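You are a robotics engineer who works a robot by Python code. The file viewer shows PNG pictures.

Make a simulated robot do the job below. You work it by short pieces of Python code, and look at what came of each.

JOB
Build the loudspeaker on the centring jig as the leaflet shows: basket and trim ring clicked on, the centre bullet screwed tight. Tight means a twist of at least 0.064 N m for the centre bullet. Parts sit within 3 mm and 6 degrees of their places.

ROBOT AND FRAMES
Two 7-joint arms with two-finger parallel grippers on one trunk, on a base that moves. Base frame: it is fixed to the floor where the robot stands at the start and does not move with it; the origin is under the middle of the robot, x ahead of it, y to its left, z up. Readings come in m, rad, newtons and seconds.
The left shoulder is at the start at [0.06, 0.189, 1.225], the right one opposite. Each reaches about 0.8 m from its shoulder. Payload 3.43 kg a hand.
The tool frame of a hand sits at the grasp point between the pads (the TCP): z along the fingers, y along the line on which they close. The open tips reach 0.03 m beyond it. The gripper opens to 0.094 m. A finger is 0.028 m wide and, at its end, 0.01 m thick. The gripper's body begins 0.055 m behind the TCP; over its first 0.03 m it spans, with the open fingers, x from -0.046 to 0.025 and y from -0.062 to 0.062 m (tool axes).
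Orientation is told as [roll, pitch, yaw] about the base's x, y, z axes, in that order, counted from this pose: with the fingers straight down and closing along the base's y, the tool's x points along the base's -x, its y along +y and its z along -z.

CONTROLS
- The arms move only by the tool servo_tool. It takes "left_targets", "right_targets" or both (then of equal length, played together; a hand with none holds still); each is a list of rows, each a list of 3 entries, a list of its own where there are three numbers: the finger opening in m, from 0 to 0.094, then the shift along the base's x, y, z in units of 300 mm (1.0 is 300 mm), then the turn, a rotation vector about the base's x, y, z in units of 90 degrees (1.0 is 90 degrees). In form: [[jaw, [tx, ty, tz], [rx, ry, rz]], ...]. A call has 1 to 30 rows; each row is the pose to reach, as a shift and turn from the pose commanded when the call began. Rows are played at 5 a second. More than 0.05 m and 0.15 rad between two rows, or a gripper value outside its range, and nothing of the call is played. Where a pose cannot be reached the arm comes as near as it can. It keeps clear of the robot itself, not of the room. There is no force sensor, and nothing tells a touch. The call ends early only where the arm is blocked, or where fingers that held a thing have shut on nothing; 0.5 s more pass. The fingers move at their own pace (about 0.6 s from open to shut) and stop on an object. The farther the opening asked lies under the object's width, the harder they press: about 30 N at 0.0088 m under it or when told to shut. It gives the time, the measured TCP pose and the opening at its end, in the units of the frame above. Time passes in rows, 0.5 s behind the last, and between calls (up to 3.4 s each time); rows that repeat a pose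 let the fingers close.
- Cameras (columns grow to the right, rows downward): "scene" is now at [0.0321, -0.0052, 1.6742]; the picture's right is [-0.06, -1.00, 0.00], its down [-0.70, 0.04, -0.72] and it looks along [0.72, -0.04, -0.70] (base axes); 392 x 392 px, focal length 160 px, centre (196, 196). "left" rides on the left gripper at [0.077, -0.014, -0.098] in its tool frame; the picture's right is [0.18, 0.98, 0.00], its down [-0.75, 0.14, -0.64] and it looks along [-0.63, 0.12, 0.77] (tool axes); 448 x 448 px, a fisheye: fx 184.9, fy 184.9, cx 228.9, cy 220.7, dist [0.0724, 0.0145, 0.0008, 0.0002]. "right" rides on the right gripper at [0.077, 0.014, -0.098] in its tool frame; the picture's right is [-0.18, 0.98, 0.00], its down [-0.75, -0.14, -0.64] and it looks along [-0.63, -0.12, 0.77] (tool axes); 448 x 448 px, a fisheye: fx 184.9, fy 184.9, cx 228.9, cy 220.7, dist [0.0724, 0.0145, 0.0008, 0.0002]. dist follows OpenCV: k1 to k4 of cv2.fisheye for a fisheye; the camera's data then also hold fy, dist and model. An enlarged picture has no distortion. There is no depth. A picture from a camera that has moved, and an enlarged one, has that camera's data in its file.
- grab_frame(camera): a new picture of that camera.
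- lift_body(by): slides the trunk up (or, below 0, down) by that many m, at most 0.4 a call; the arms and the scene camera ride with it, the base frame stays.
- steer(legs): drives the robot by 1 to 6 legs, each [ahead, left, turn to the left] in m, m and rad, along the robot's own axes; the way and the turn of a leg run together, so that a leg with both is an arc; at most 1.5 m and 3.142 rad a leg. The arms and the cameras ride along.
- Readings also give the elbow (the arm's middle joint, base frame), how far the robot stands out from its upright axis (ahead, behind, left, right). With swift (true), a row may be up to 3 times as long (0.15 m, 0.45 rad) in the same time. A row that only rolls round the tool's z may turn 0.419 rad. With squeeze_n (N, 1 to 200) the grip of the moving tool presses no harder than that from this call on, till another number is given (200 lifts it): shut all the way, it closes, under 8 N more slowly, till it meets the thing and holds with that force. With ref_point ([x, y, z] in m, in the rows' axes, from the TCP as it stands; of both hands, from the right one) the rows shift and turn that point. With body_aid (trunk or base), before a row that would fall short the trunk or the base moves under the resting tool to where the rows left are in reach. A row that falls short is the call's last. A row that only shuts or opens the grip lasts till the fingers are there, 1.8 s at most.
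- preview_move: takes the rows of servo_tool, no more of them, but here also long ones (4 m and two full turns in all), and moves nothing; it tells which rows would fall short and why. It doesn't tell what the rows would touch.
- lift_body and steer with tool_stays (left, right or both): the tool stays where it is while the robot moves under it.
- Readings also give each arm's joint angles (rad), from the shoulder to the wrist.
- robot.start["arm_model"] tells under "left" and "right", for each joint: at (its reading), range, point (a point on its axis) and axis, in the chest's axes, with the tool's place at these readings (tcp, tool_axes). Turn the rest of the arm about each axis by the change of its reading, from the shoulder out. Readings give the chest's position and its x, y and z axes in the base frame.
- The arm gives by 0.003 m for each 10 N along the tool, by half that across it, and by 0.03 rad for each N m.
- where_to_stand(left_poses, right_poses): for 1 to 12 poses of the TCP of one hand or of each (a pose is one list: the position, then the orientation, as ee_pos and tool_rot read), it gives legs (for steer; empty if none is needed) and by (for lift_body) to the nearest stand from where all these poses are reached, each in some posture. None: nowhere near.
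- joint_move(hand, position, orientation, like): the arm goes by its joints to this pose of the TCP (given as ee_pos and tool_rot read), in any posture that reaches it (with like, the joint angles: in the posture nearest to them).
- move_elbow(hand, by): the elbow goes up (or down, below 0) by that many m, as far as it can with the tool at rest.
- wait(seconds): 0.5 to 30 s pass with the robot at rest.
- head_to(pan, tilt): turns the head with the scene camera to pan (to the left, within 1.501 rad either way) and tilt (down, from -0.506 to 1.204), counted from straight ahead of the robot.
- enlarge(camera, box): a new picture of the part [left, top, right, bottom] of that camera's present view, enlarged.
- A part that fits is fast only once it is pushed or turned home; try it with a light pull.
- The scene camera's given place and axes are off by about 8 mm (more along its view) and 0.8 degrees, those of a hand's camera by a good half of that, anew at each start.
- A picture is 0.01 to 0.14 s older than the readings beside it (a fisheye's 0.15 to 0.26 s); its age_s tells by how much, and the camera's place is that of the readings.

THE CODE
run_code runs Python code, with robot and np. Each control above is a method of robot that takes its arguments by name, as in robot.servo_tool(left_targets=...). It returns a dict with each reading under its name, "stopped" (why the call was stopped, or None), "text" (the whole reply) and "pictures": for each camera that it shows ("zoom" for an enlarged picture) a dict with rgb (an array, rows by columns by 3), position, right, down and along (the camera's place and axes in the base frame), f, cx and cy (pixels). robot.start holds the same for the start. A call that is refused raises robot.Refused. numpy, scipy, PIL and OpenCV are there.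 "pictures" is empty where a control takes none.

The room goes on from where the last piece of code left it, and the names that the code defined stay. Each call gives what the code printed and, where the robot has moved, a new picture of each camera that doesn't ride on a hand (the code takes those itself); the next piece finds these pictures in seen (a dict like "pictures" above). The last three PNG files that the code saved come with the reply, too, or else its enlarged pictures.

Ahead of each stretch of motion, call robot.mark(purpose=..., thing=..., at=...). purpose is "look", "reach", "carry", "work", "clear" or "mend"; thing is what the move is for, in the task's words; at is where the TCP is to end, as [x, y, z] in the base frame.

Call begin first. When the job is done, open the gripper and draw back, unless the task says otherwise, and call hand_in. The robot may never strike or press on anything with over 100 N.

Request:
begin()

```text
The code runs in /workdir/runs/start0.
time: 0.0
left_ee_pos: [0.4404, 0.174, 0.9852]
left_tool_rot: [-0.001, 0.002, 0.001]
left_finger_gap: 0.0939
left_joint angles: [-0.04, 0.548, 0.417, 1.745, 0.0, 0.429, 0.038]
left_elbow: [0.2933, 0.1807, 1.4218]
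right_ee_pos: [0.3284, -0.122, 1.0076]
right_tool_rot: [0.0, 0.002, 0.001]
right_finger_gap: 0.0941
right_joint angles: [-0.244, 0.281, 0.476, 2.15, 0.0, 0.232, 0.244]
right_elbow: [0.232, -0.1459, 1.4693]
trunk travel left (down, up): [-0.797, 0.193]
robot x, y, heading: [0.0041, -0.0008, 0.001]
stands out: [0.485, 0.23, 0.257, 0.268]
chest position: [0.0019, -0.0007, 1.2245]
chest axes: [[1.0, 0.0, -0.0016], [0.0, 1.0, -0.0002], [0.0016, 0.0002, 1.0]]
head pan, tilt: [-0.061, 0.77]
at 0 s; pictures: scene
```

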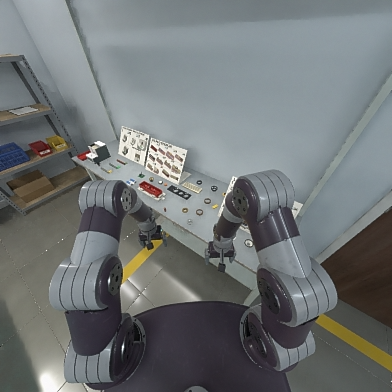

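```python
print(robot.start.keys())
print(robot.start['arm_model'])
from PIL import Image
def save(p,name): Image.fromarray(np.asarray(p['rgb']).astype(np.uint8)).save(name)
def zoom(cam,box,name):
    r=robot.enlarge(camera=cam,box=box); p=r['pictures']['zoom']; save(p,name); return p
z1=zoom('scene',[60,100,320,300],'z1.png')
print({k:v for k,v in z1.items() if k!='rgb'}, z1['rgb'].shape)
z2=zoom('scene',[110,115,200,205],'z2.png')
z3=zoom('scene',[165,160,255,250],'z3.png')
```

```text
dict_keys(['stopped', 'text', 'time', 'left_ee_pos', 'left_tool_rot', 'left_finger_gap', 'left_joint angles', 'left_elbow', 'right_ee_pos', 'right_tool_rot', 'right_finger_gap', 'right_joint angles', 'right_elbow', 'trunk travel left (down, up)', 'robot x, y, heading', 'stands out', 'chest position', 'chest axes', 'head pan, tilt', 'pictures', 'arm_model'])
{'left': {'at': [-0.03979, 0.54821, 0.41731, 1.74603, 0.0007, 0.42953, 0.03892], 'range': [[-2.25147, 2.25147], [-0.31416, 2.70526], [-0.45379, 1.65806], [0.03491, 2.56563], [-2.86234, 2.86234], [-2.00713, 0.95993], [-3.00197, 3.00197]], 'point': [[0.0582, 0.1887, -0.0995], [0.0581, 0.1886, 0.0005], [0.1405, 0.1853, 0.1362], [0.2906, 0.1793, 0.1982], [0.3582, 0.1767, 0.1341], [0.4351, 0.1736, -0.0329], [0.4353, 0.1736, -0.1029]], 'axis': [[-0.0016, -0.0002, 1.0], [0.0398, 0.9992, 0.0002], [0.0398, 0.9992, 0.0002], [0.0398, 0.9992, 0.0002], [-0.4181, 0.0164, 0.9083], [0.0391, 0.9992, -0.0001], [-0.0022, 0.0002, 1.0]], 'slides': [False, False, False, False, False, False, False], 'tcp': [0.4356, 0.1736, -0.2379], 'tool_axes': [[-1.0, 0.0001, -0.0022], [0.0001, 1.0, -0.0002], [0.0022, -0.0002, -1.0]]}, 'right': {'at': [-0.24452, 0.28082, 0.47682, 2.15059, -0.0007, 0.23283, 0.24504], 'range': [[-2.25147, 2.25147], [-0.31416, 2.70526], [-0.45379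, 1.65806], [0.03491, 2.56563], [-2.86234, 2.86234], [-2.00713, 0.95993], [-3.00197, 3.00197]], 'point': [[0.0582, -0.189, -0.0995], [0.0581, -0.189, 0.0005], [0.1005, -0.1784, 0.1531], [0.2307, -0.1459, 0.2448], [0.2829, -0.1329, 0.1687], [0.3245, -0.1225, -0.0102], [0.3246, -0.1225, -0.0802]], 'axis': [[0.0016, 0.0002, -1.0], [-0.2421, 0.9702, -0.0002], [-0.2421, 0.9702, -0.0002], [-0.2421, 0.9702, -0.0002], [0.2258, 0.0561, -0.9726], [-0.2427, 0.9701, -0.0004], [0.0021, 0.0001, -1.0]], 'slides': [False, False, False, False, False, False, False], 'tcp': [0.3249, -0.1225, -0.2152], 'tool_axes': [[-1.0, -0.0001, -0.0021], [-0.0001, 1.0, 0.0001], [0.0021, 0.0001, -1.0]]}}
{'position': array([ 0.0321, -0.0052,  1.6742]), 'right': array([-6.060e-02, -9.982e-01,  3.000e-04]), 'down': array([-0.6956,  0.042 , -0.7172]), 'along': array([ 0.7159, -0.0436, -0.6969]), 'f': 241.9, 'cx': 205.0, 'cy': 190.0, 'age_s': 0.104} (392, 392, 3)
at 0 s; pictures: z1.png, z2.png, z3.png
```

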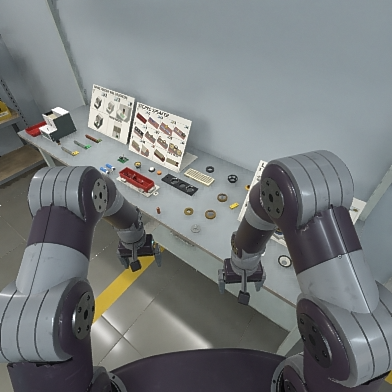

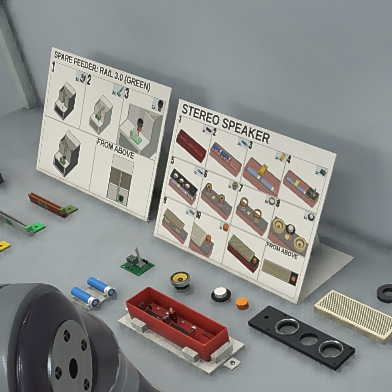

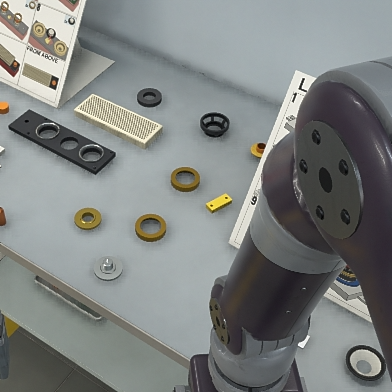

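```python
def grab(cam,name=None):
    r=robot.grab_frame(camera=cam); p=r['pictures'][cam]
    if name: save(p,name)
    return p
pr=grab('right','r.png'); pl=grab('left','l.png')
print({k:v for k,v in pr.items() if k!='rgb'})
z3=zoom('scene',[220,170,320,270],'z3.png')
```

```text
{'position': array([ 0.251 , -0.1082,  1.1065]), 'right': array([ 1.860e-01,  9.825e-01, -4.000e-04]), 'down': array([ 0.7538, -0.1424,  0.6415]), 'along': array([ 0.6303, -0.1196, -0.7671]), 'f': 184.9, 'cx': 228.9, 'cy': 220.7, 'fy': 184.9, 'dist': array([0.0724, 0.0145, 0.0008, 0.0002]), 'model': 'fisheye', 'age_s': 0.218}
at 0 s; pictures: r.png, l.png, z3.png
```

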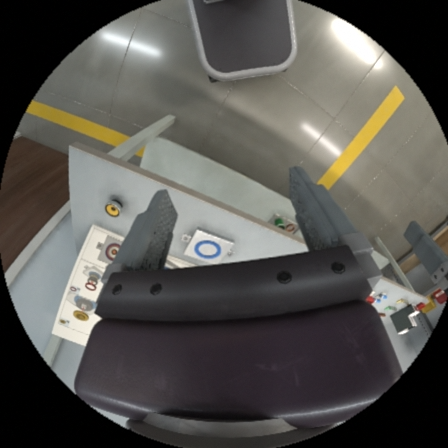

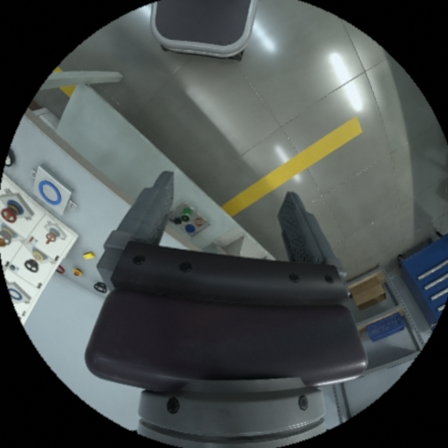

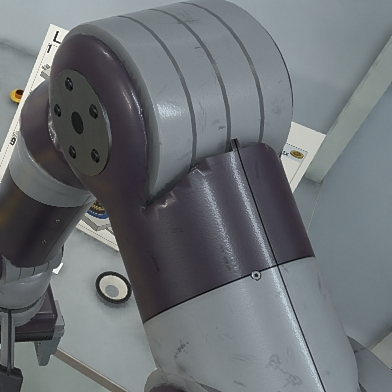

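```python
import cv2
def ray(p,u,v):
    if p.get('model')=='fisheye':
        K=np.array([[p['f'],0,p['cx']],[0,p.get('fy',p['f']),p['cy']],[0,0,1.]])
        xd=(u-p['cx'])/p['f']; yd=(v-p['cy'])/p.get('fy',p['f']); rd=np.hypot(xd,yd); k=p['dist']
        th=rd
        for _ in range(30):
            f=th*(1+k[0]*th**2+k[1]*th**4+k[2]*th**6+k[3]*th**8)-rd
            th-=f/(1+3*k[0]*th**2+5*k[1]*th**4+7*k[2]*th**6+9*k[3]*th**8)
        s=np.sin(th)/max(rd,1e-9); d=np.array([xd*s,yd*s,np.cos(th)])
    else:
        d=np.array([(u-p['cx'])/p['f'],(v-p['cy'])/p['f'],1.])
    w=d[0]*np.array(p['right'])+d[1]*np.array(p['down'])+d[2]*np.array(p['along'])
    return np.array(p['position'],float),w/np.linalg.norm(w)
def onz(p,u,v,z):
    o,d=ray(p,u,v); return o+d*(z-o[2])/d[2]
def proj(p,X):
    X=np.atleast_2d(X)-np.array(p['position']); c=np.stack([X@np.array(p['right']),X@np.array(p['down']),X@np.array(p['along'])],1)
    if p.get('model')=='fisheye':
        r=np.hypot(c[:,0],c[:,1]); th=np.arctan2(r,c[:,2]); k=p['dist']; td=th*(1+k[0]*th**2+k[1]*th**4+k[2]*th**6+k[3]*th**8)
        return np.stack([p['cx']+p['f']*td*c[:,0]/r,p['cy']+p['f']*td*c[:,1]/r],1).squeeze()
    return np.stack([p['cx']+p['f']*c[:,0]/c[:,2],p['cy']+p['f']*c[:,1]/c[:,2]],1).squeeze()
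def tri(obs):
    A=np.zeros((3,3));b=np.zeros(3);rs=[ray(*o) for o in obs]
    for o,d in rs:
        M=np.eye(3)-np.outer(d,d);A+=M;b+=M@o
    X=np.linalg.solve(A,b)
    return X,[round(float(np.linalg.norm(np.cross(X-o,d))),4) for o,d in rs]
np.set_printoptions(precision=4,suppress=True)
ps=grab('scene')
print('jig',tri([(pr,208,249),(pl,50,193)]))
print('cone',tri([(pr,113,208),(z3,113,287),(pl,8,158)]))
zr=zoom('right',[40,190,180,350],'zr.png')
zl=zoom('left',[0,150,130,330],'zl.png')
print(zl['rgb'].shape)
```

```text
jig (array([ 0.6012, -0.2307,  0.784 ]), [0.0001, 0.0001])
cone (array([ 0.4855, -0.3794,  0.7821]), [0.0733, 0.0353, 0.0403])
(448, 448, 3)
at 0 s; pictures: zr.png, zl.png
```

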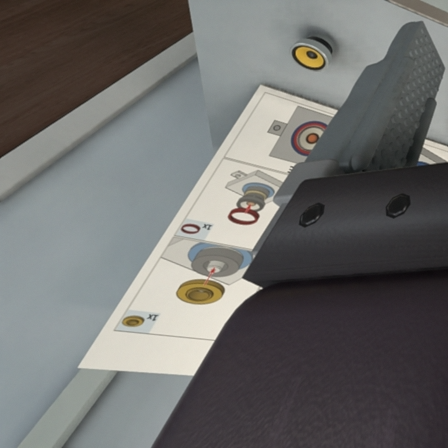

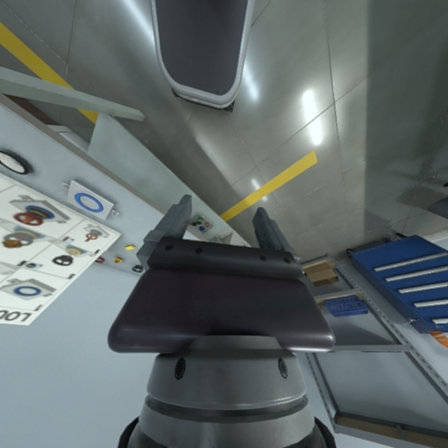

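```python
zt=0.77
for n,(u,v) in dict(c1=(70,145),e2=(300,240)).items(): print('R',n,onz(pr,u,v,zt))
for (u,v) in [(23,108),(200,253)]: print('L',onz(pl,u,v,zt))
z3=zoom('scene',[165,160,255,250],'z3.png')
for n,(u,v) in dict(e1=(0,243),e2=(190,358),yoke=(108,268),mag=(150,228),mag2=(185,179),plate=(88,219),blk=(149,97),bask=(214,124),yel=(219,203),coil=(257,149),leaf=(230,243),cone=(365,363)).items(): print(n,onz(z3,u,v,zt))
zl=zoom('left',[15,160,105,300],'zl.png')
zr=zoom('right',[170,210,250,270],'zr.png')
```

```text
R c1 [ 0.2572 -0.4552  0.77  ]
R e2 [0.6307 0.0167 0.77  ]
L [ 0.4061 -0.251   0.77  ]
L [0.7406 0.1534 0.77  ]
e1 [0.771  0.1725 0.77  ]
e2 [ 0.5435 -0.1154  0.77  ]
yoke [ 0.7095 -0.0034  0.77  ]
mag [ 0.7881 -0.0765  0.77  ]
mag2 [ 0.8984 -0.148   0.77  ]
plate [0.8143 0.0272 0.77  ]
blk [ 1.1336 -0.1008  0.77  ]
bask [ 1.0433 -0.2211  0.77  ]
yel [ 0.8371 -0.2005  0.77  ]
coil [ 0.9681 -0.2917  0.77  ]
leaf [ 0.7481 -0.2056  0.77  ]
cone [ 0.5206 -0.3632  0.77  ]
at 0 s; pictures: z3.png, zl.png, zr.png
```

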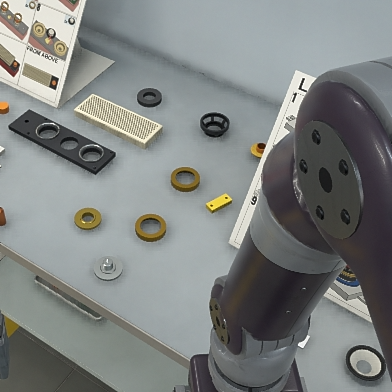

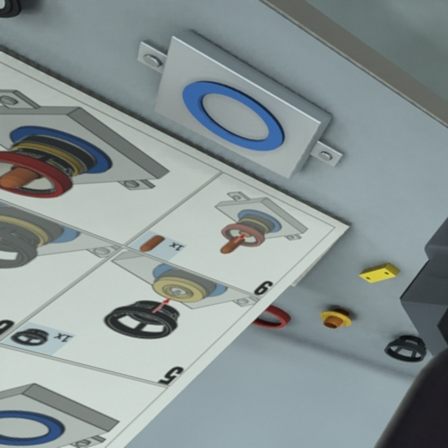

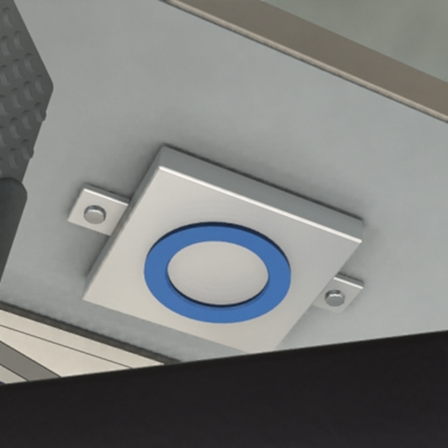

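```python
a=-0.686; N=np.array([np.cos(a),np.sin(a),0]); V=np.array([-np.sin(a),np.cos(a),0]); Z=np.array([0,0,1.])
def uv(X): return np.array([X@N,X@V,X[2]])
X,e=tri([(pr,152,137),(pl,80,85)]);print('shelf corner',uv(X),e)
X,e=tri([(pr,174,118),(pl,122,77)]);print('foot',uv(X),e)
X,e=tri([(pr,252,72),(pl,203,50)]);print('base front',X,e)
X,e=tri([(pr,95,224),(z3,230,243)]);
zr=zoom('right',[130,100,330,260],'zr.png')
zl=zoom('left',[130,10,280,120],'zl.png')
zs=zoom('scene',[100,200,290,320],'zs.png')
```

```text
shelf corner [ 0.6137 -0.1416  0.2644] [0.0058, 0.0058]
foot [ 0.5784 -0.1402 -0.0864] [0.0032, 0.0032]
base front [0.2033 0.0125 0.0807] [0.0062, 0.0062]
at 0 s; pictures: zr.png, zl.png, zs.png
```

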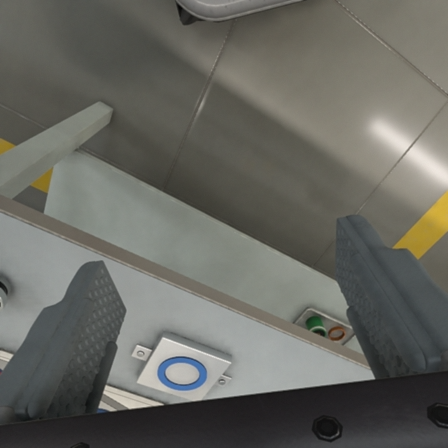

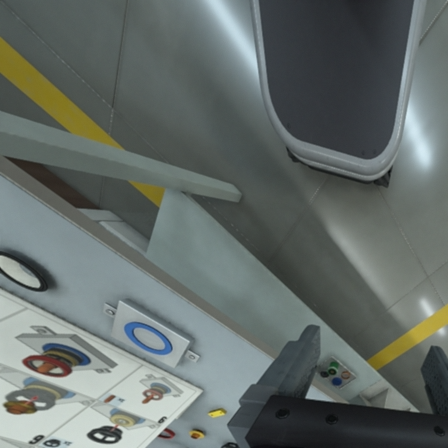

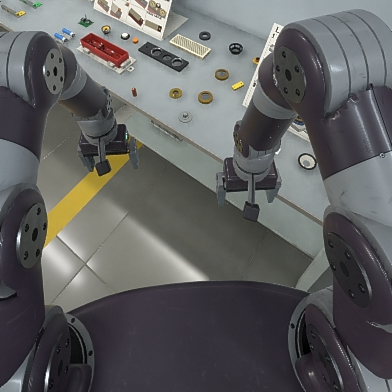

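```python
S=dict(robot.start)
def upd(r):
    global S
    for k,v in r.items():
        if k not in('pictures',): S[k]=v
    if r.get('stopped'): print('STOPPED',r['stopped'])
    return r
def leg_to(X,h):
    x,y,h0=S['robot x, y, heading']; th=h-h0
    d=np.array([X[0]-x,X[1]-y]); m=h0+th/2
    s=np.sinc(th/2/np.pi)
    return [float((np.cos(m)*d[0]+np.sin(m)*d[1])/s),float((-np.sin(m)*d[0]+np.cos(m)*d[1])/s),float(th)]
T=0.09*N+0.14*V
robot.mark(purpose='reach',thing='bench with the centring jig and the leaflet',at=list(T+0.44*N+0.174*V+0.985*Z))
r=upd(robot.steer(legs=[leg_to(T,a)]));print(r['text'])
```

```text
time: 2.7
left_ee_pos: [0.6055, -0.1009, 0.985]
left_tool_rot: [-0.002, 0.002, -0.698]
left_finger_gap: 0.0939
left_joint angles: [-0.038, 0.55, 0.417, 1.745, 0.002, 0.431, 0.038]
left_elbow: [0.4954, -0.0014, 1.4219]
right_ee_pos: [0.3305, -0.2562, 1.008]
right_tool_rot: [0.001, 0.005, -0.698]
right_finger_gap: 0.0941
right_joint angles: [-0.244, 0.281, 0.476, 2.149, 0.0, 0.236, 0.244]
right_elbow: [0.2414, -0.2117, 1.4718]
trunk travel left (down, up): [-0.797, 0.193]
robot x, y, heading: [0.1559, 0.0497, -0.699]
stands out: [0.486, 0.252, 0.261, 0.268]
chest position: [0.158, 0.0464, 1.2243]
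chest axes: [[0.766, -0.6428, -0.002], [0.6428, 0.766, -0.0004], [0.0018, -0.0009, 1.0]]
head pan, tilt: [-0.061, 0.77]
at 3 s; pictures: scene
```

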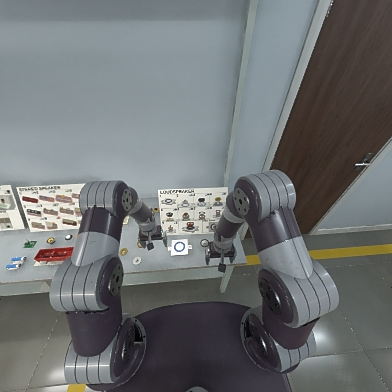

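```python
def zbig(cam,box,name,s=2):
    p=robot.enlarge(camera=cam,box=box)['pictures']['zoom']
    im=Image.fromarray(p['rgb'].astype(np.uint8)); im.resize((im.width*s,im.height*s),Image.LANCZOS).save(name); return p
sB=grab('scene')
b1=zbig('scene',[152,182,232,262],'a.png')
b2=zbig('scene',[156,190,198,232],'b.png')
b3=zbig('scene',[188,192,230,234],'c.png')
```

```text
at 3 s; pictures: a.png, b.png, c.png
```

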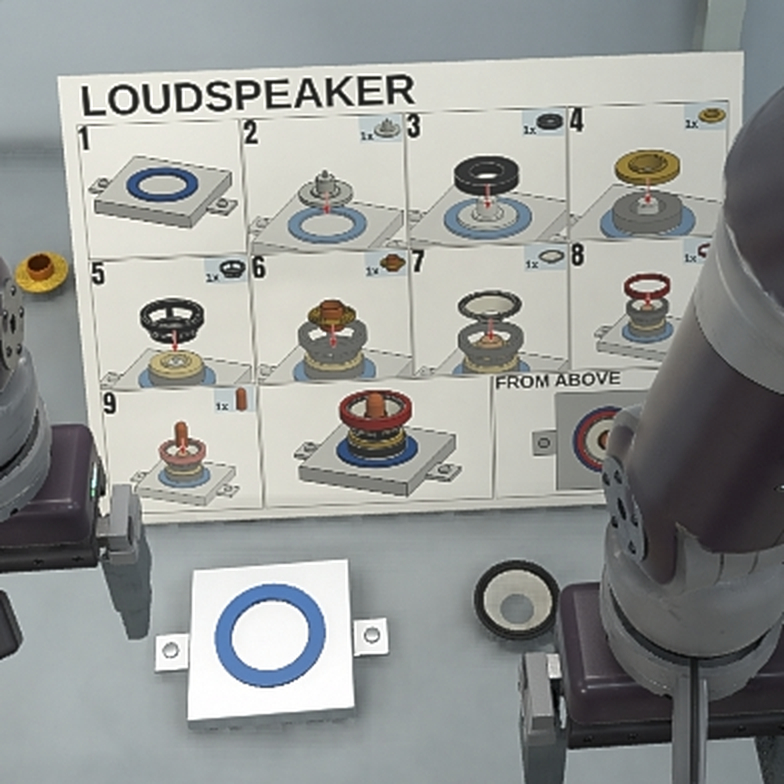

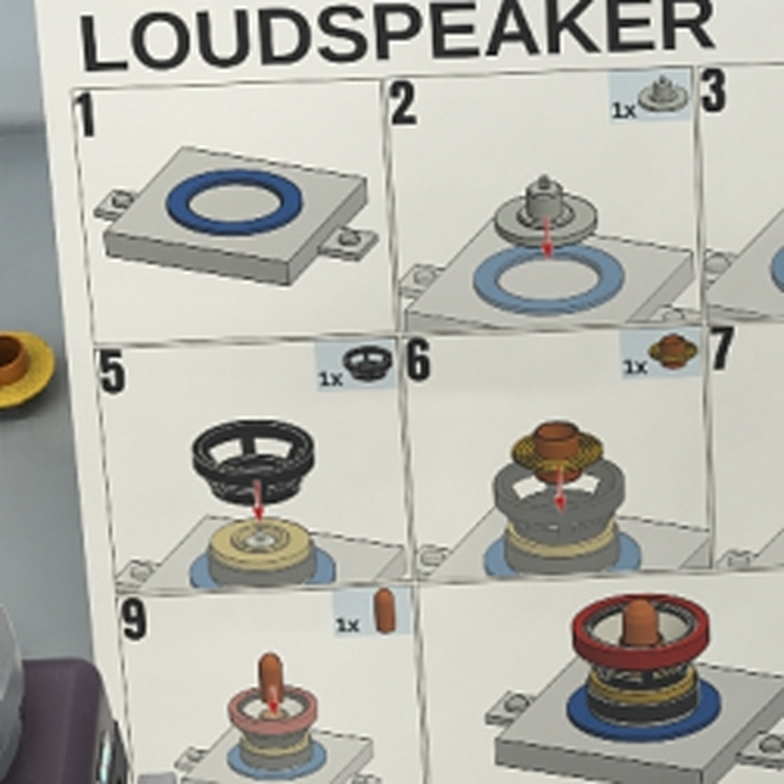

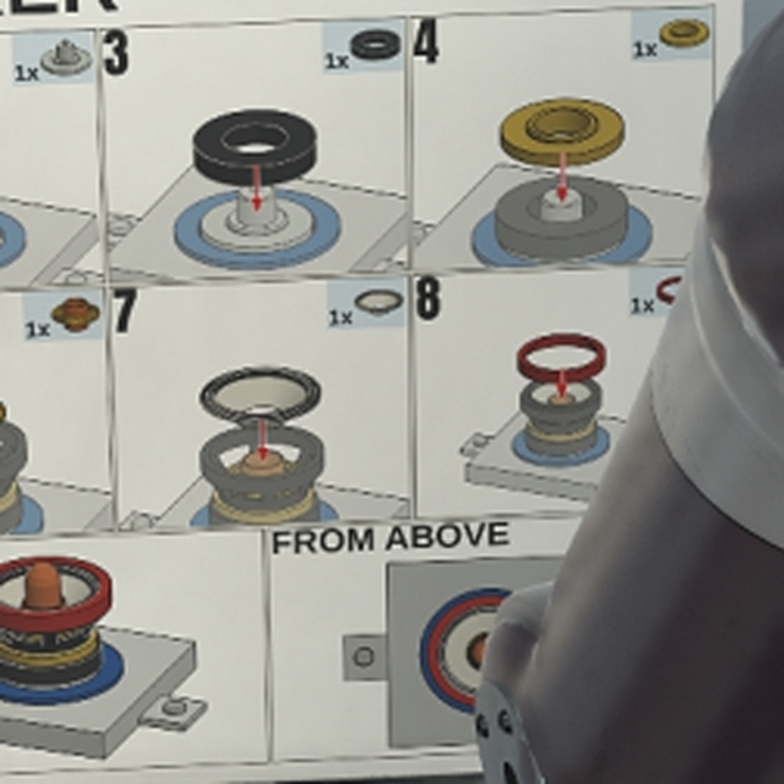

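```python
def gbig(cam,name,s=2):
    p=grab(cam); im=Image.fromarray(p['rgb'].astype(np.uint8)); im.resize((im.width*s,im.height*s),Image.LANCZOS).save(name); return p
lB=gbig('left','a.png'); rB=gbig('right','b.png')
b4=zbig('scene',[105,195,180,270],'c.png')
print('red',uv(onz(pl,61,270,0.775)))
print('coil',uv(onz(pl,77,272,0.775)))
print('bask',uv(onz(pl,100,287,0.775)))
```

```text
red [1.0151 0.3167 0.775 ]
coil [0.9436 0.3739 0.775 ]
bask [0.9599 0.4821 0.775 ]
at 3 s; pictures: a.png, b.png, c.png
```

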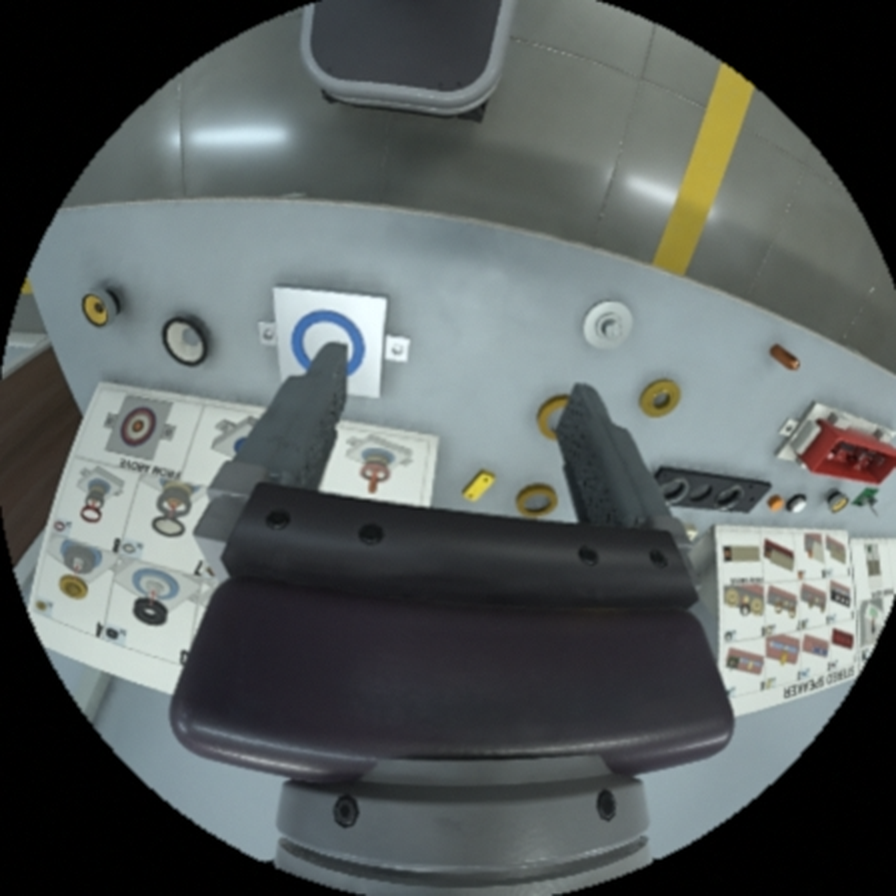

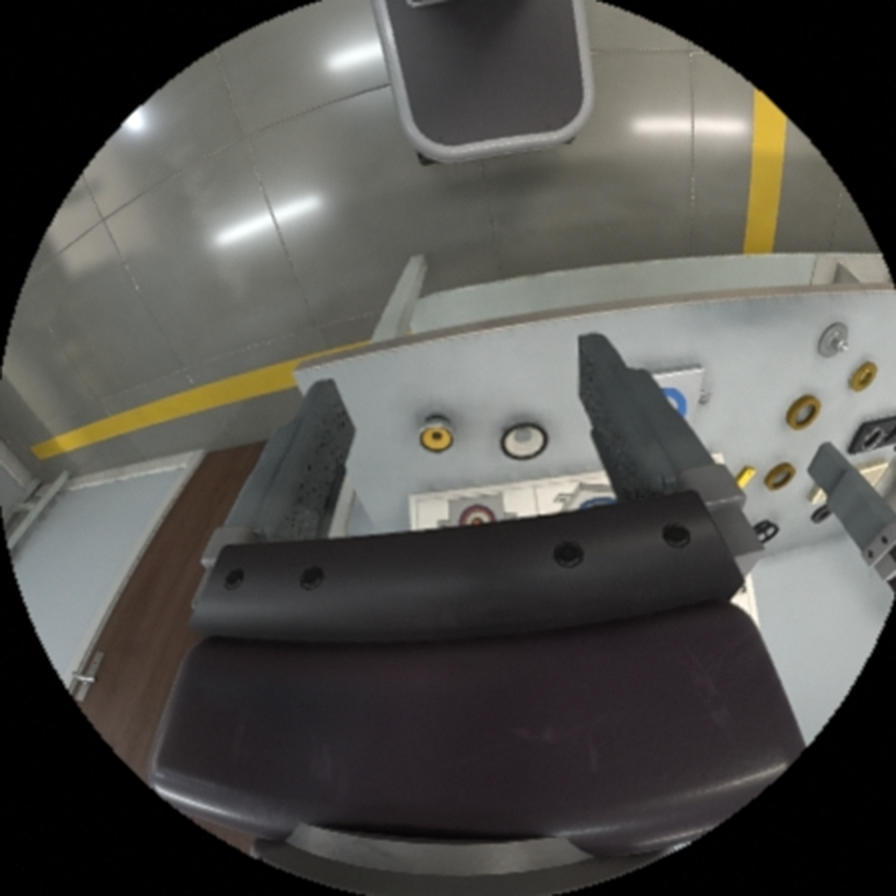

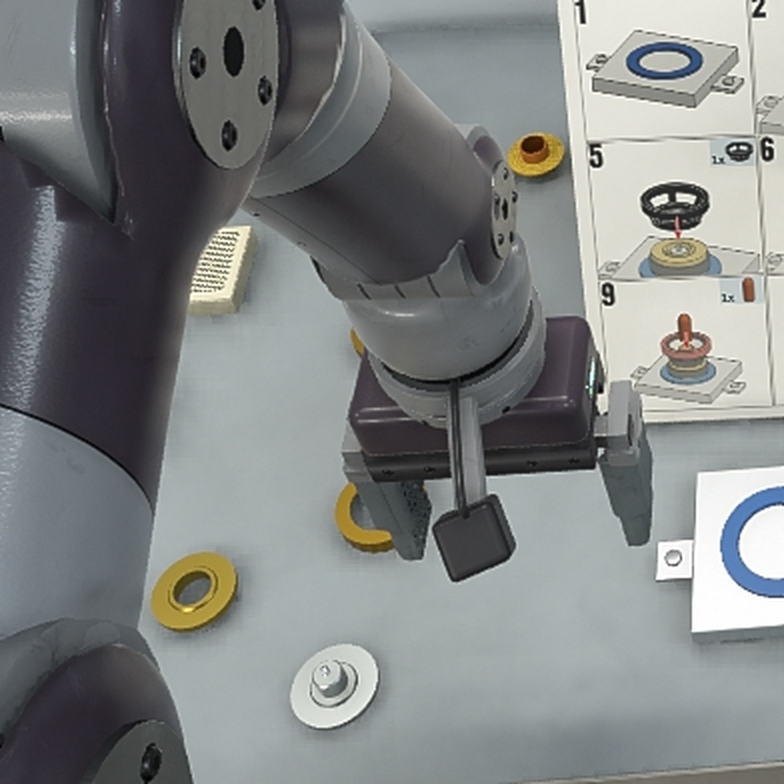

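```python
def zat(cam,u,v,h,name=None,s=2):
    box=[int(round(u-h)),int(round(v-h)),int(round(u-h))+2*h,int(round(v-h))+2*h]
    p=robot.enlarge(camera=cam,box=box)['pictures']['zoom']
    if name:
        im=Image.fromarray(p['rgb'].astype(np.uint8)); im.resize((im.width*s,im.height*s),Image.LANCZOS).save(name)
    return p
yB=zat('left',304,163,24,'a.png'); pB=zat('left',330,199,24,'b.png'); uB=zat('left',392,178,20,'c.png')
for p in (yB,pB,uB,lB,sB): print({k:v for k,v in p.items() if k!='rgb'})
def T2(*obs):
    X,e=tri([(p,u/2,v/2) for p,u,v in obs]); return uv(X),e
print('yoke',T2((lB,606,325),(rB,832,339),(b4,335,686),(z3,216,538)))
print('plate',T2((lB,660,398),(rB,864,377),(b4,194,590),(z3,176,436)))
print('cone',T2((lB,186,340),(rB,524,441),(b1,516,598),(z3,730,724)))
print('leaf TL',T2((b1,58,76),(z3,592,139)))
print('leaf BL',T2((lB,439,436),(z3,459,486),(pl,157,470)))
print('leaf BR',T2((lB,100,382),(rB,410,495),(pr,187,449)))
print('leaf TR',T2((b1,744,51),(pr,106,666)))
print('coil',T2((b1,41,273),(pl,155,544)))
```

```text
{'position': array([ 0.5357, -0.0614,  1.0832]), 'right': array([ 0.4906,  0.8714, -0.    ]), 'down': array([ 0.6692, -0.3767,  0.6405]), 'along': array([ 0.5582, -0.3143, -0.7679]), 'f': 1368.6, 'cx': -389.5, 'cy': 697.3, 'age_s': 0.168}
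{'position': array([ 0.5357, -0.0614,  1.0832]), 'right': array([ 0.4906,  0.8714, -0.    ]), 'down': array([ 0.6692, -0.3767,  0.6405]), 'along': array([ 0.5582, -0.3143, -0.7679]), 'f': 1300.8, 'cx': -567.9, 'cy': 400.3, 'age_s': 0.168}
{'position': array([ 0.5357, -0.0614,  1.0832]), 'right': array([ 0.4906,  0.8714, -0.    ]), 'down': array([ 0.6692, -0.3767,  0.6405]), 'along': array([ 0.5582, -0.3143, -0.7679]), 'f': 983.8, 'cx': -904.2, 'cy': 527.0, 'age_s': 0.168}
{'position': array([ 0.5357, -0.0614,  1.0832]), 'right': array([ 0.4906,  0.8714, -0.    ]), 'down': array([ 0.6692, -0.3767,  0.6405]), 'along': array([ 0.5582, -0.3143, -0.7679]), 'f': 184.9, 'cx': 228.9, 'cy': 220.7, 'fy': 184.9, 'dist': array([0.0724, 0.0145, 0.0008, 0.0002]), 'model': 'fisheye', 'age_s': 0.168}
{'position': array([0.1785, 0.0238, 1.6741]), 'right': array([-0.688 , -0.7257,  0.0006]), 'down': array([-0.5062,  0.4794, -0.7169]), 'along': array([ 0.52  , -0.4935, -0.6972]), 'f': 160.5, 'cx': 196.0, 'cy': 196.0, 'age_s': 0.106}
yoke (array([0.538 , 0.4351, 0.7898]), [0.0054, 0.0047, 0.0038, 0.0011])
plate (array([0.5948, 0.5193, 0.7977]), [0.0033, 0.0037, 0.0027, 0.0027])
cone (array([0.621 , 0.0458, 0.7833]), [0.0031, 0.001, 0.0042, 0.0047])
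leaf TL (array([0.791 , 0.2917, 1.0854]), [0.0002, 0.0002])
leaf BL (array([0.7048, 0.3147, 0.7742]), [0.0012, 0.0009, 0.0007])
leaf BR (array([ 0.6892, -0.1105,  0.7781]), [0.0025, 0.0005, 0.003])
leaf TR (array([ 0.826 , -0.1089,  1.0483]), [0.0009, 0.0009])
coil (array([0.9139, 0.3701, 0.784 ]), [0.0049, 0.0049])
at 3 s; pictures: a.png, b.png, c.png
```

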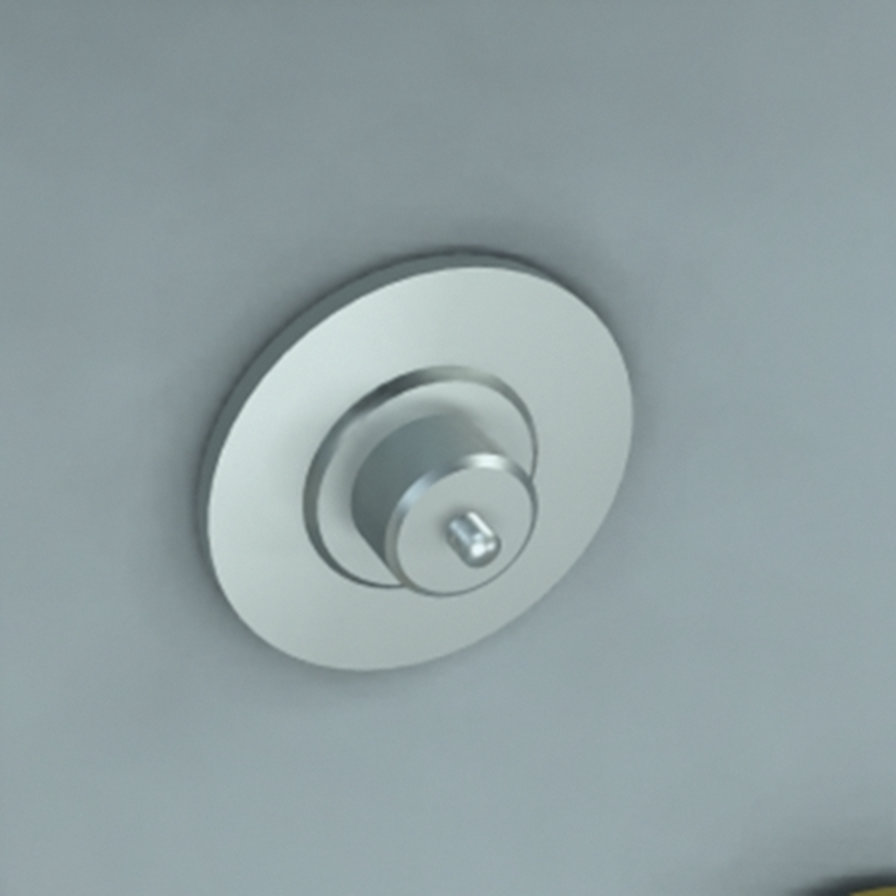

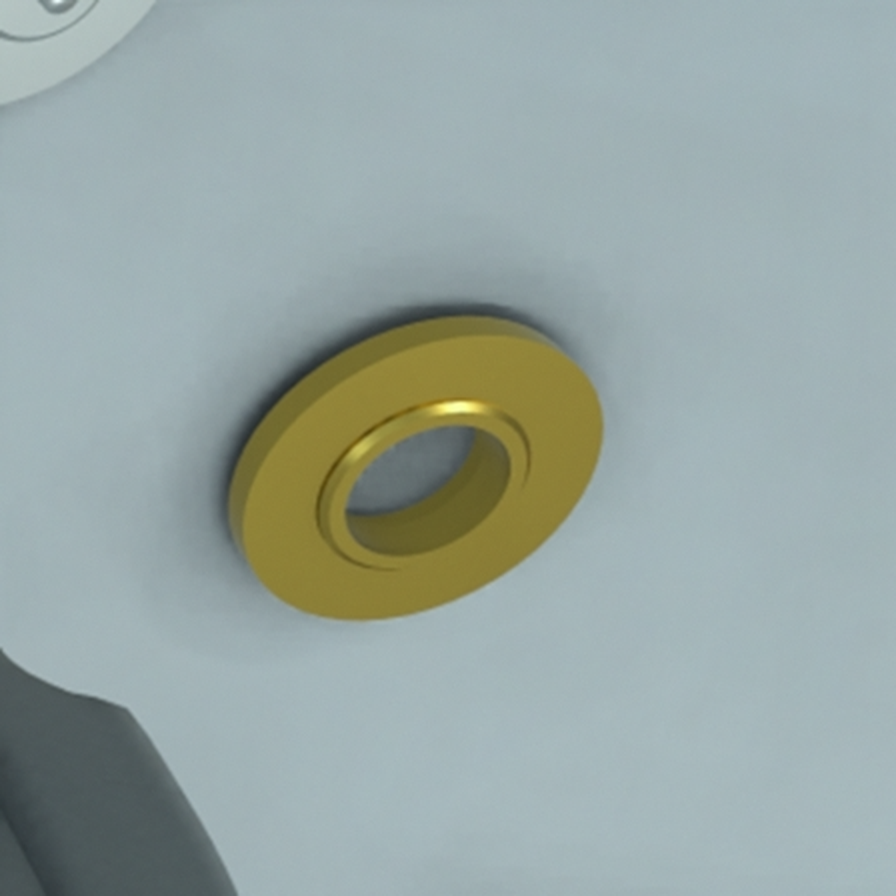

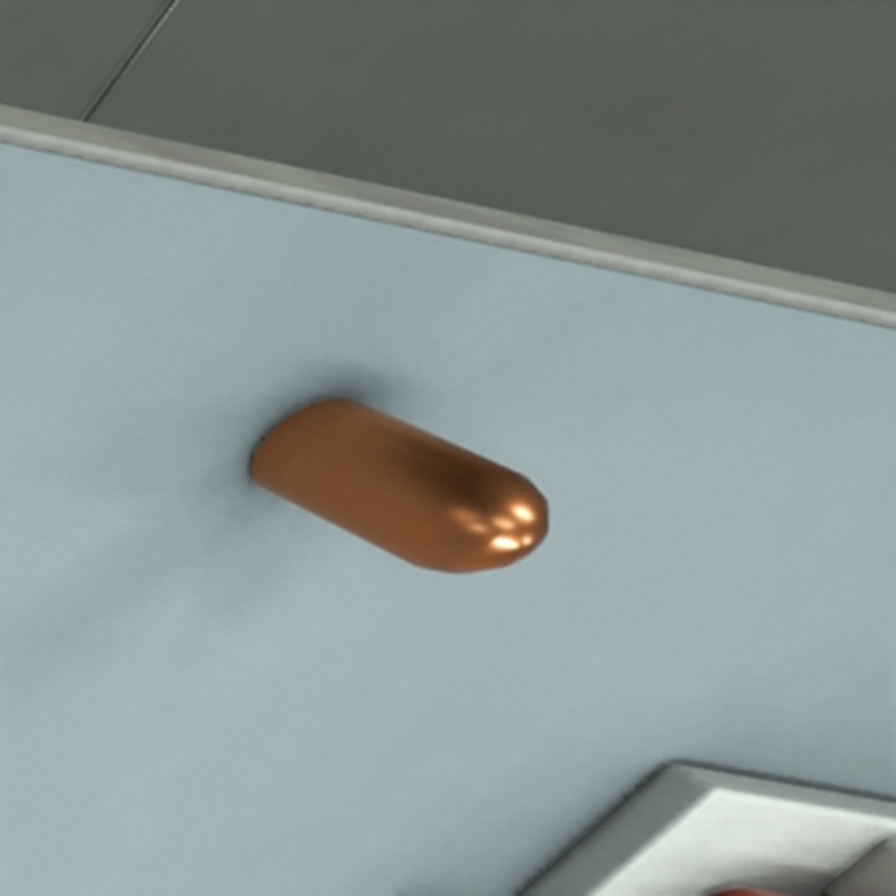

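```python
print('base corner L',T2((lB,483,120),(rB,573,143)))
print('base corner R',T2((lB,324,102),(rB,425,163)))
print('rim mid',T2((lB,400,104),(rB,500,150)))
print('shelf',T2((rB,420,300),(pr,304,274),(pl,160,170)))
print('bench corner',T2((rB,294,372),(lB,62,208),(pr,140,290)))
print(uv(np.array(list(S['robot x, y, heading'][:2])+[0])))
for q in [(62,208),(300,199),(500,220),(700,280),(850,348)]: print(uv(onz(lB,q[0]/2,q[1]/2,0.775)))
# rectified view backwards
def rect(p,dirv,upv,f=300,n=700,name='d.png'):
    al=np.array(dirv,float);al/=np.linalg.norm(al); ri=np.cross(al,upv);ri/=np.linalg.norm(ri);dn=np.cross(al,ri)
    uu,vv=np.meshgrid(np.arange(n)+.5,np.arange(n)+.5)
    D=al+((uu-n/2)/f)[...,None]*ri+((vv-n/2)/f)[...,None]*dn
    q=proj(p,D.reshape(-1,3)+p['position']).reshape(n,n,2).astype(np.float32)-.5
    im=cv2.remap(p['rgb'].astype(np.uint8),q[...,0],q[...,1],cv2.INTER_CUBIC); Image.fromarray(im).save(name)
    return dict(rgb=im,position=p['position'],right=ri,down=dn,along=al,f=f,cx=n/2,cy=n/2)
k=rect(rB,-0.3*N-Z,-N,f=700,name='a.png')
k2=zat('right',232,50,50,'b.png')
k3=zat('right',400,140,30,'c.png')
```

```text
base corner L (array([0.3067, 0.3295, 0.0349]), [0.003, 0.003])
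base corner R (array([ 0.3044, -0.0541,  0.0539]), [0.01, 0.01])
rim mid (array([0.3046, 0.1341, 0.083 ]), [0.0048, 0.0048])
shelf (array([ 0.5846, -0.1148,  0.3181]), [0.01, 0.0139, 0.0091])
bench corner (array([ 0.5112, -0.2215,  0.6992]), [0.0077, 0.0305, 0.0232])
[0.0892 0.1372 0.    ]
[ 0.4857 -0.0866  0.775 ]
[0.485  0.1722 0.775 ]
[0.4814 0.3298 0.775 ]
[0.4825 0.5185 0.775 ]
[0.4826 0.7729 0.775 ]
at 3 s; pictures: a.png, b.png, c.png
```

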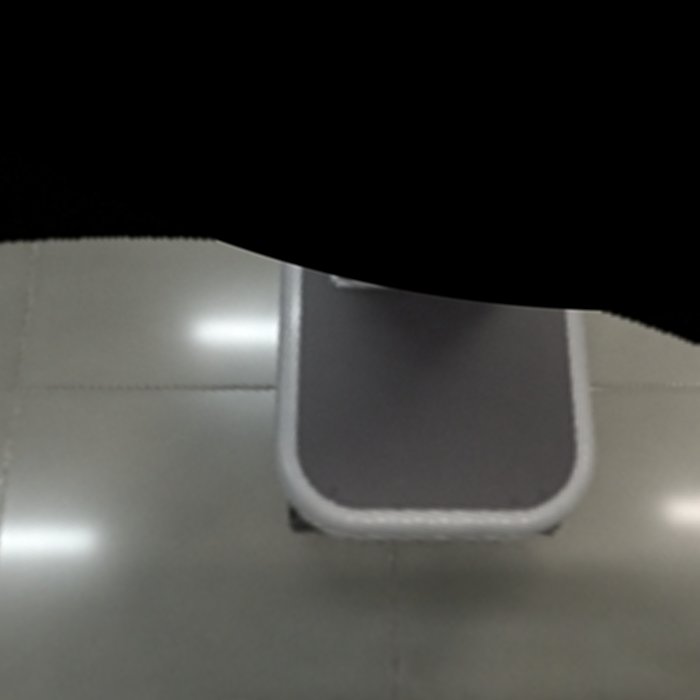

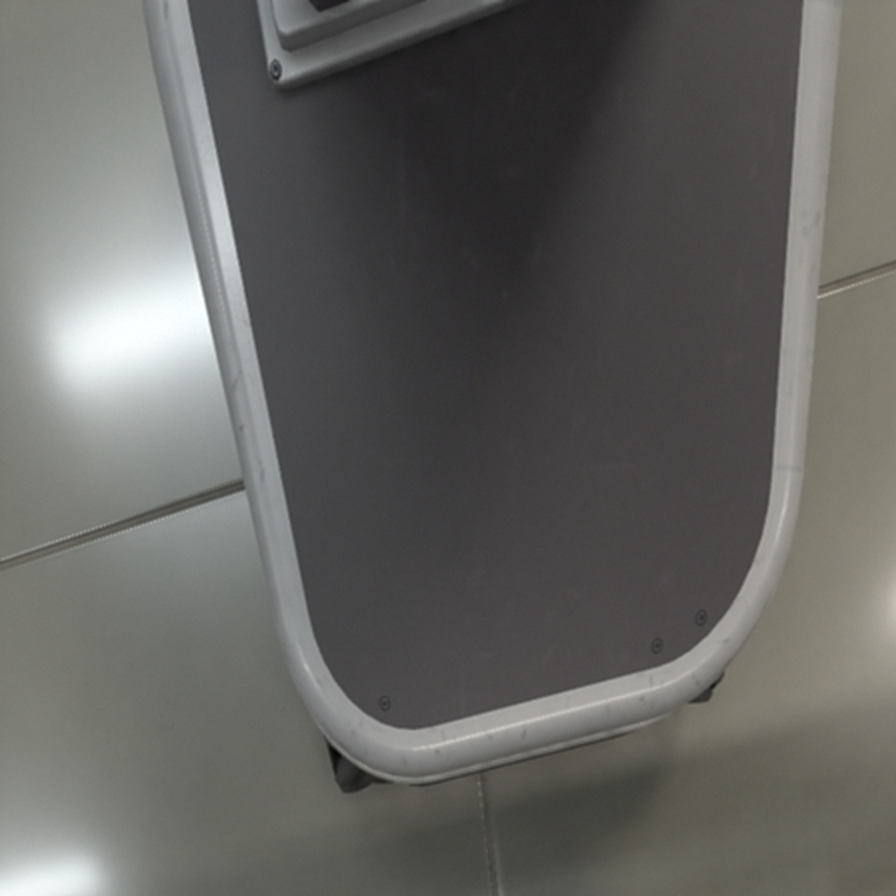

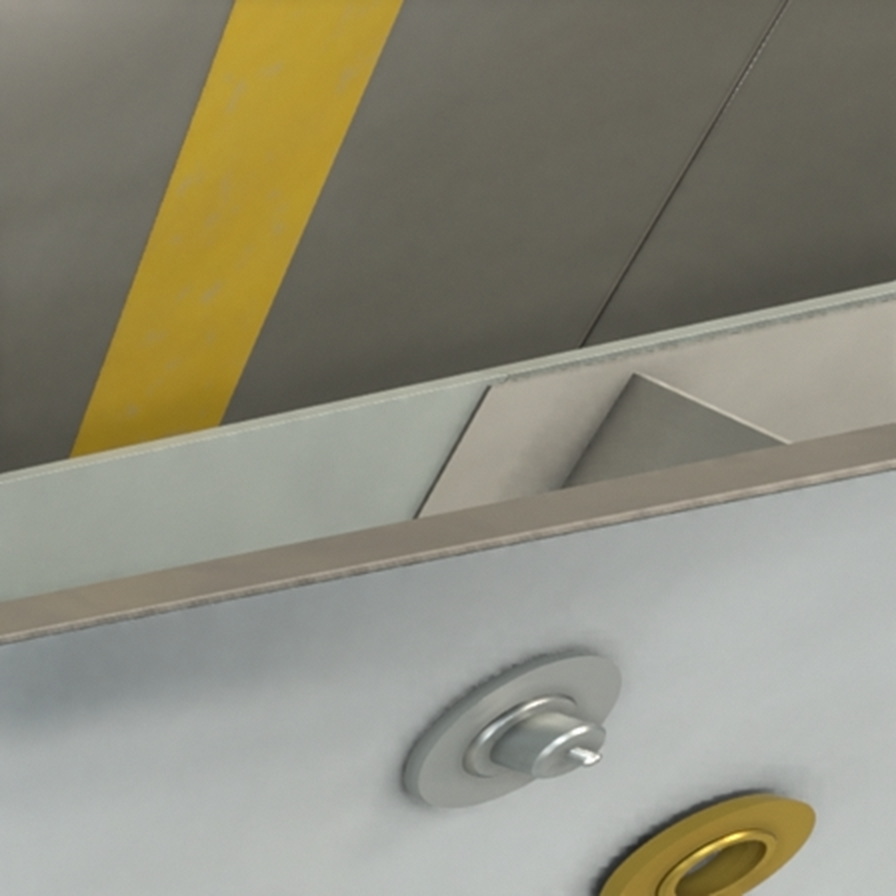

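```python
f1=zat('left',160,190,28,'a.png'); f2=zat('left',295,210,28,'b.png'); jB=zat('left',166,172,42,'c.png')
from scipy.spatial.transform import Rotation as Rot
R0=np.diag([-1.,1,-1])
def Rtool(rpy): return Rot.from_euler('xyz',rpy).as_matrix()@R0
def pose(h): return np.array(S[h+'_ee_pos'],float),Rtool(S[h+'_tool_rot'])
P,R=pose('left')
print(R.T@(lB['position']-P),R.T@lB['right'],R.T@lB['down'],R.T@lB['along'])
for f,s in((f1,-1),(f2,1)):
    print([ (2*proj(f,P+R@np.array([x,s*0.047,0.03]))).round() for x in(-0.007,0,0.007)])
print(repr(S['left_ee_pos']),repr(S['left_tool_rot']),repr(lB['position'][0]))
```

```text
[ 0.0791 -0.0148 -0.098 ] [ 0.1842  0.9829 -0.0016] [-0.7535  0.1402 -0.6423] [-0.6312  0.1195  0.7664]
[array([651., 537.]), array([649., 434.]), array([647., 324.])]
[array([185., 471.]), array([227., 378.]), array([272., 280.])]
[0.6055, -0.1009, 0.985] [-0.002, 0.002, -0.698] np.float64(0.5357)
at 3 s; pictures: a.png, b.png, c.png
```

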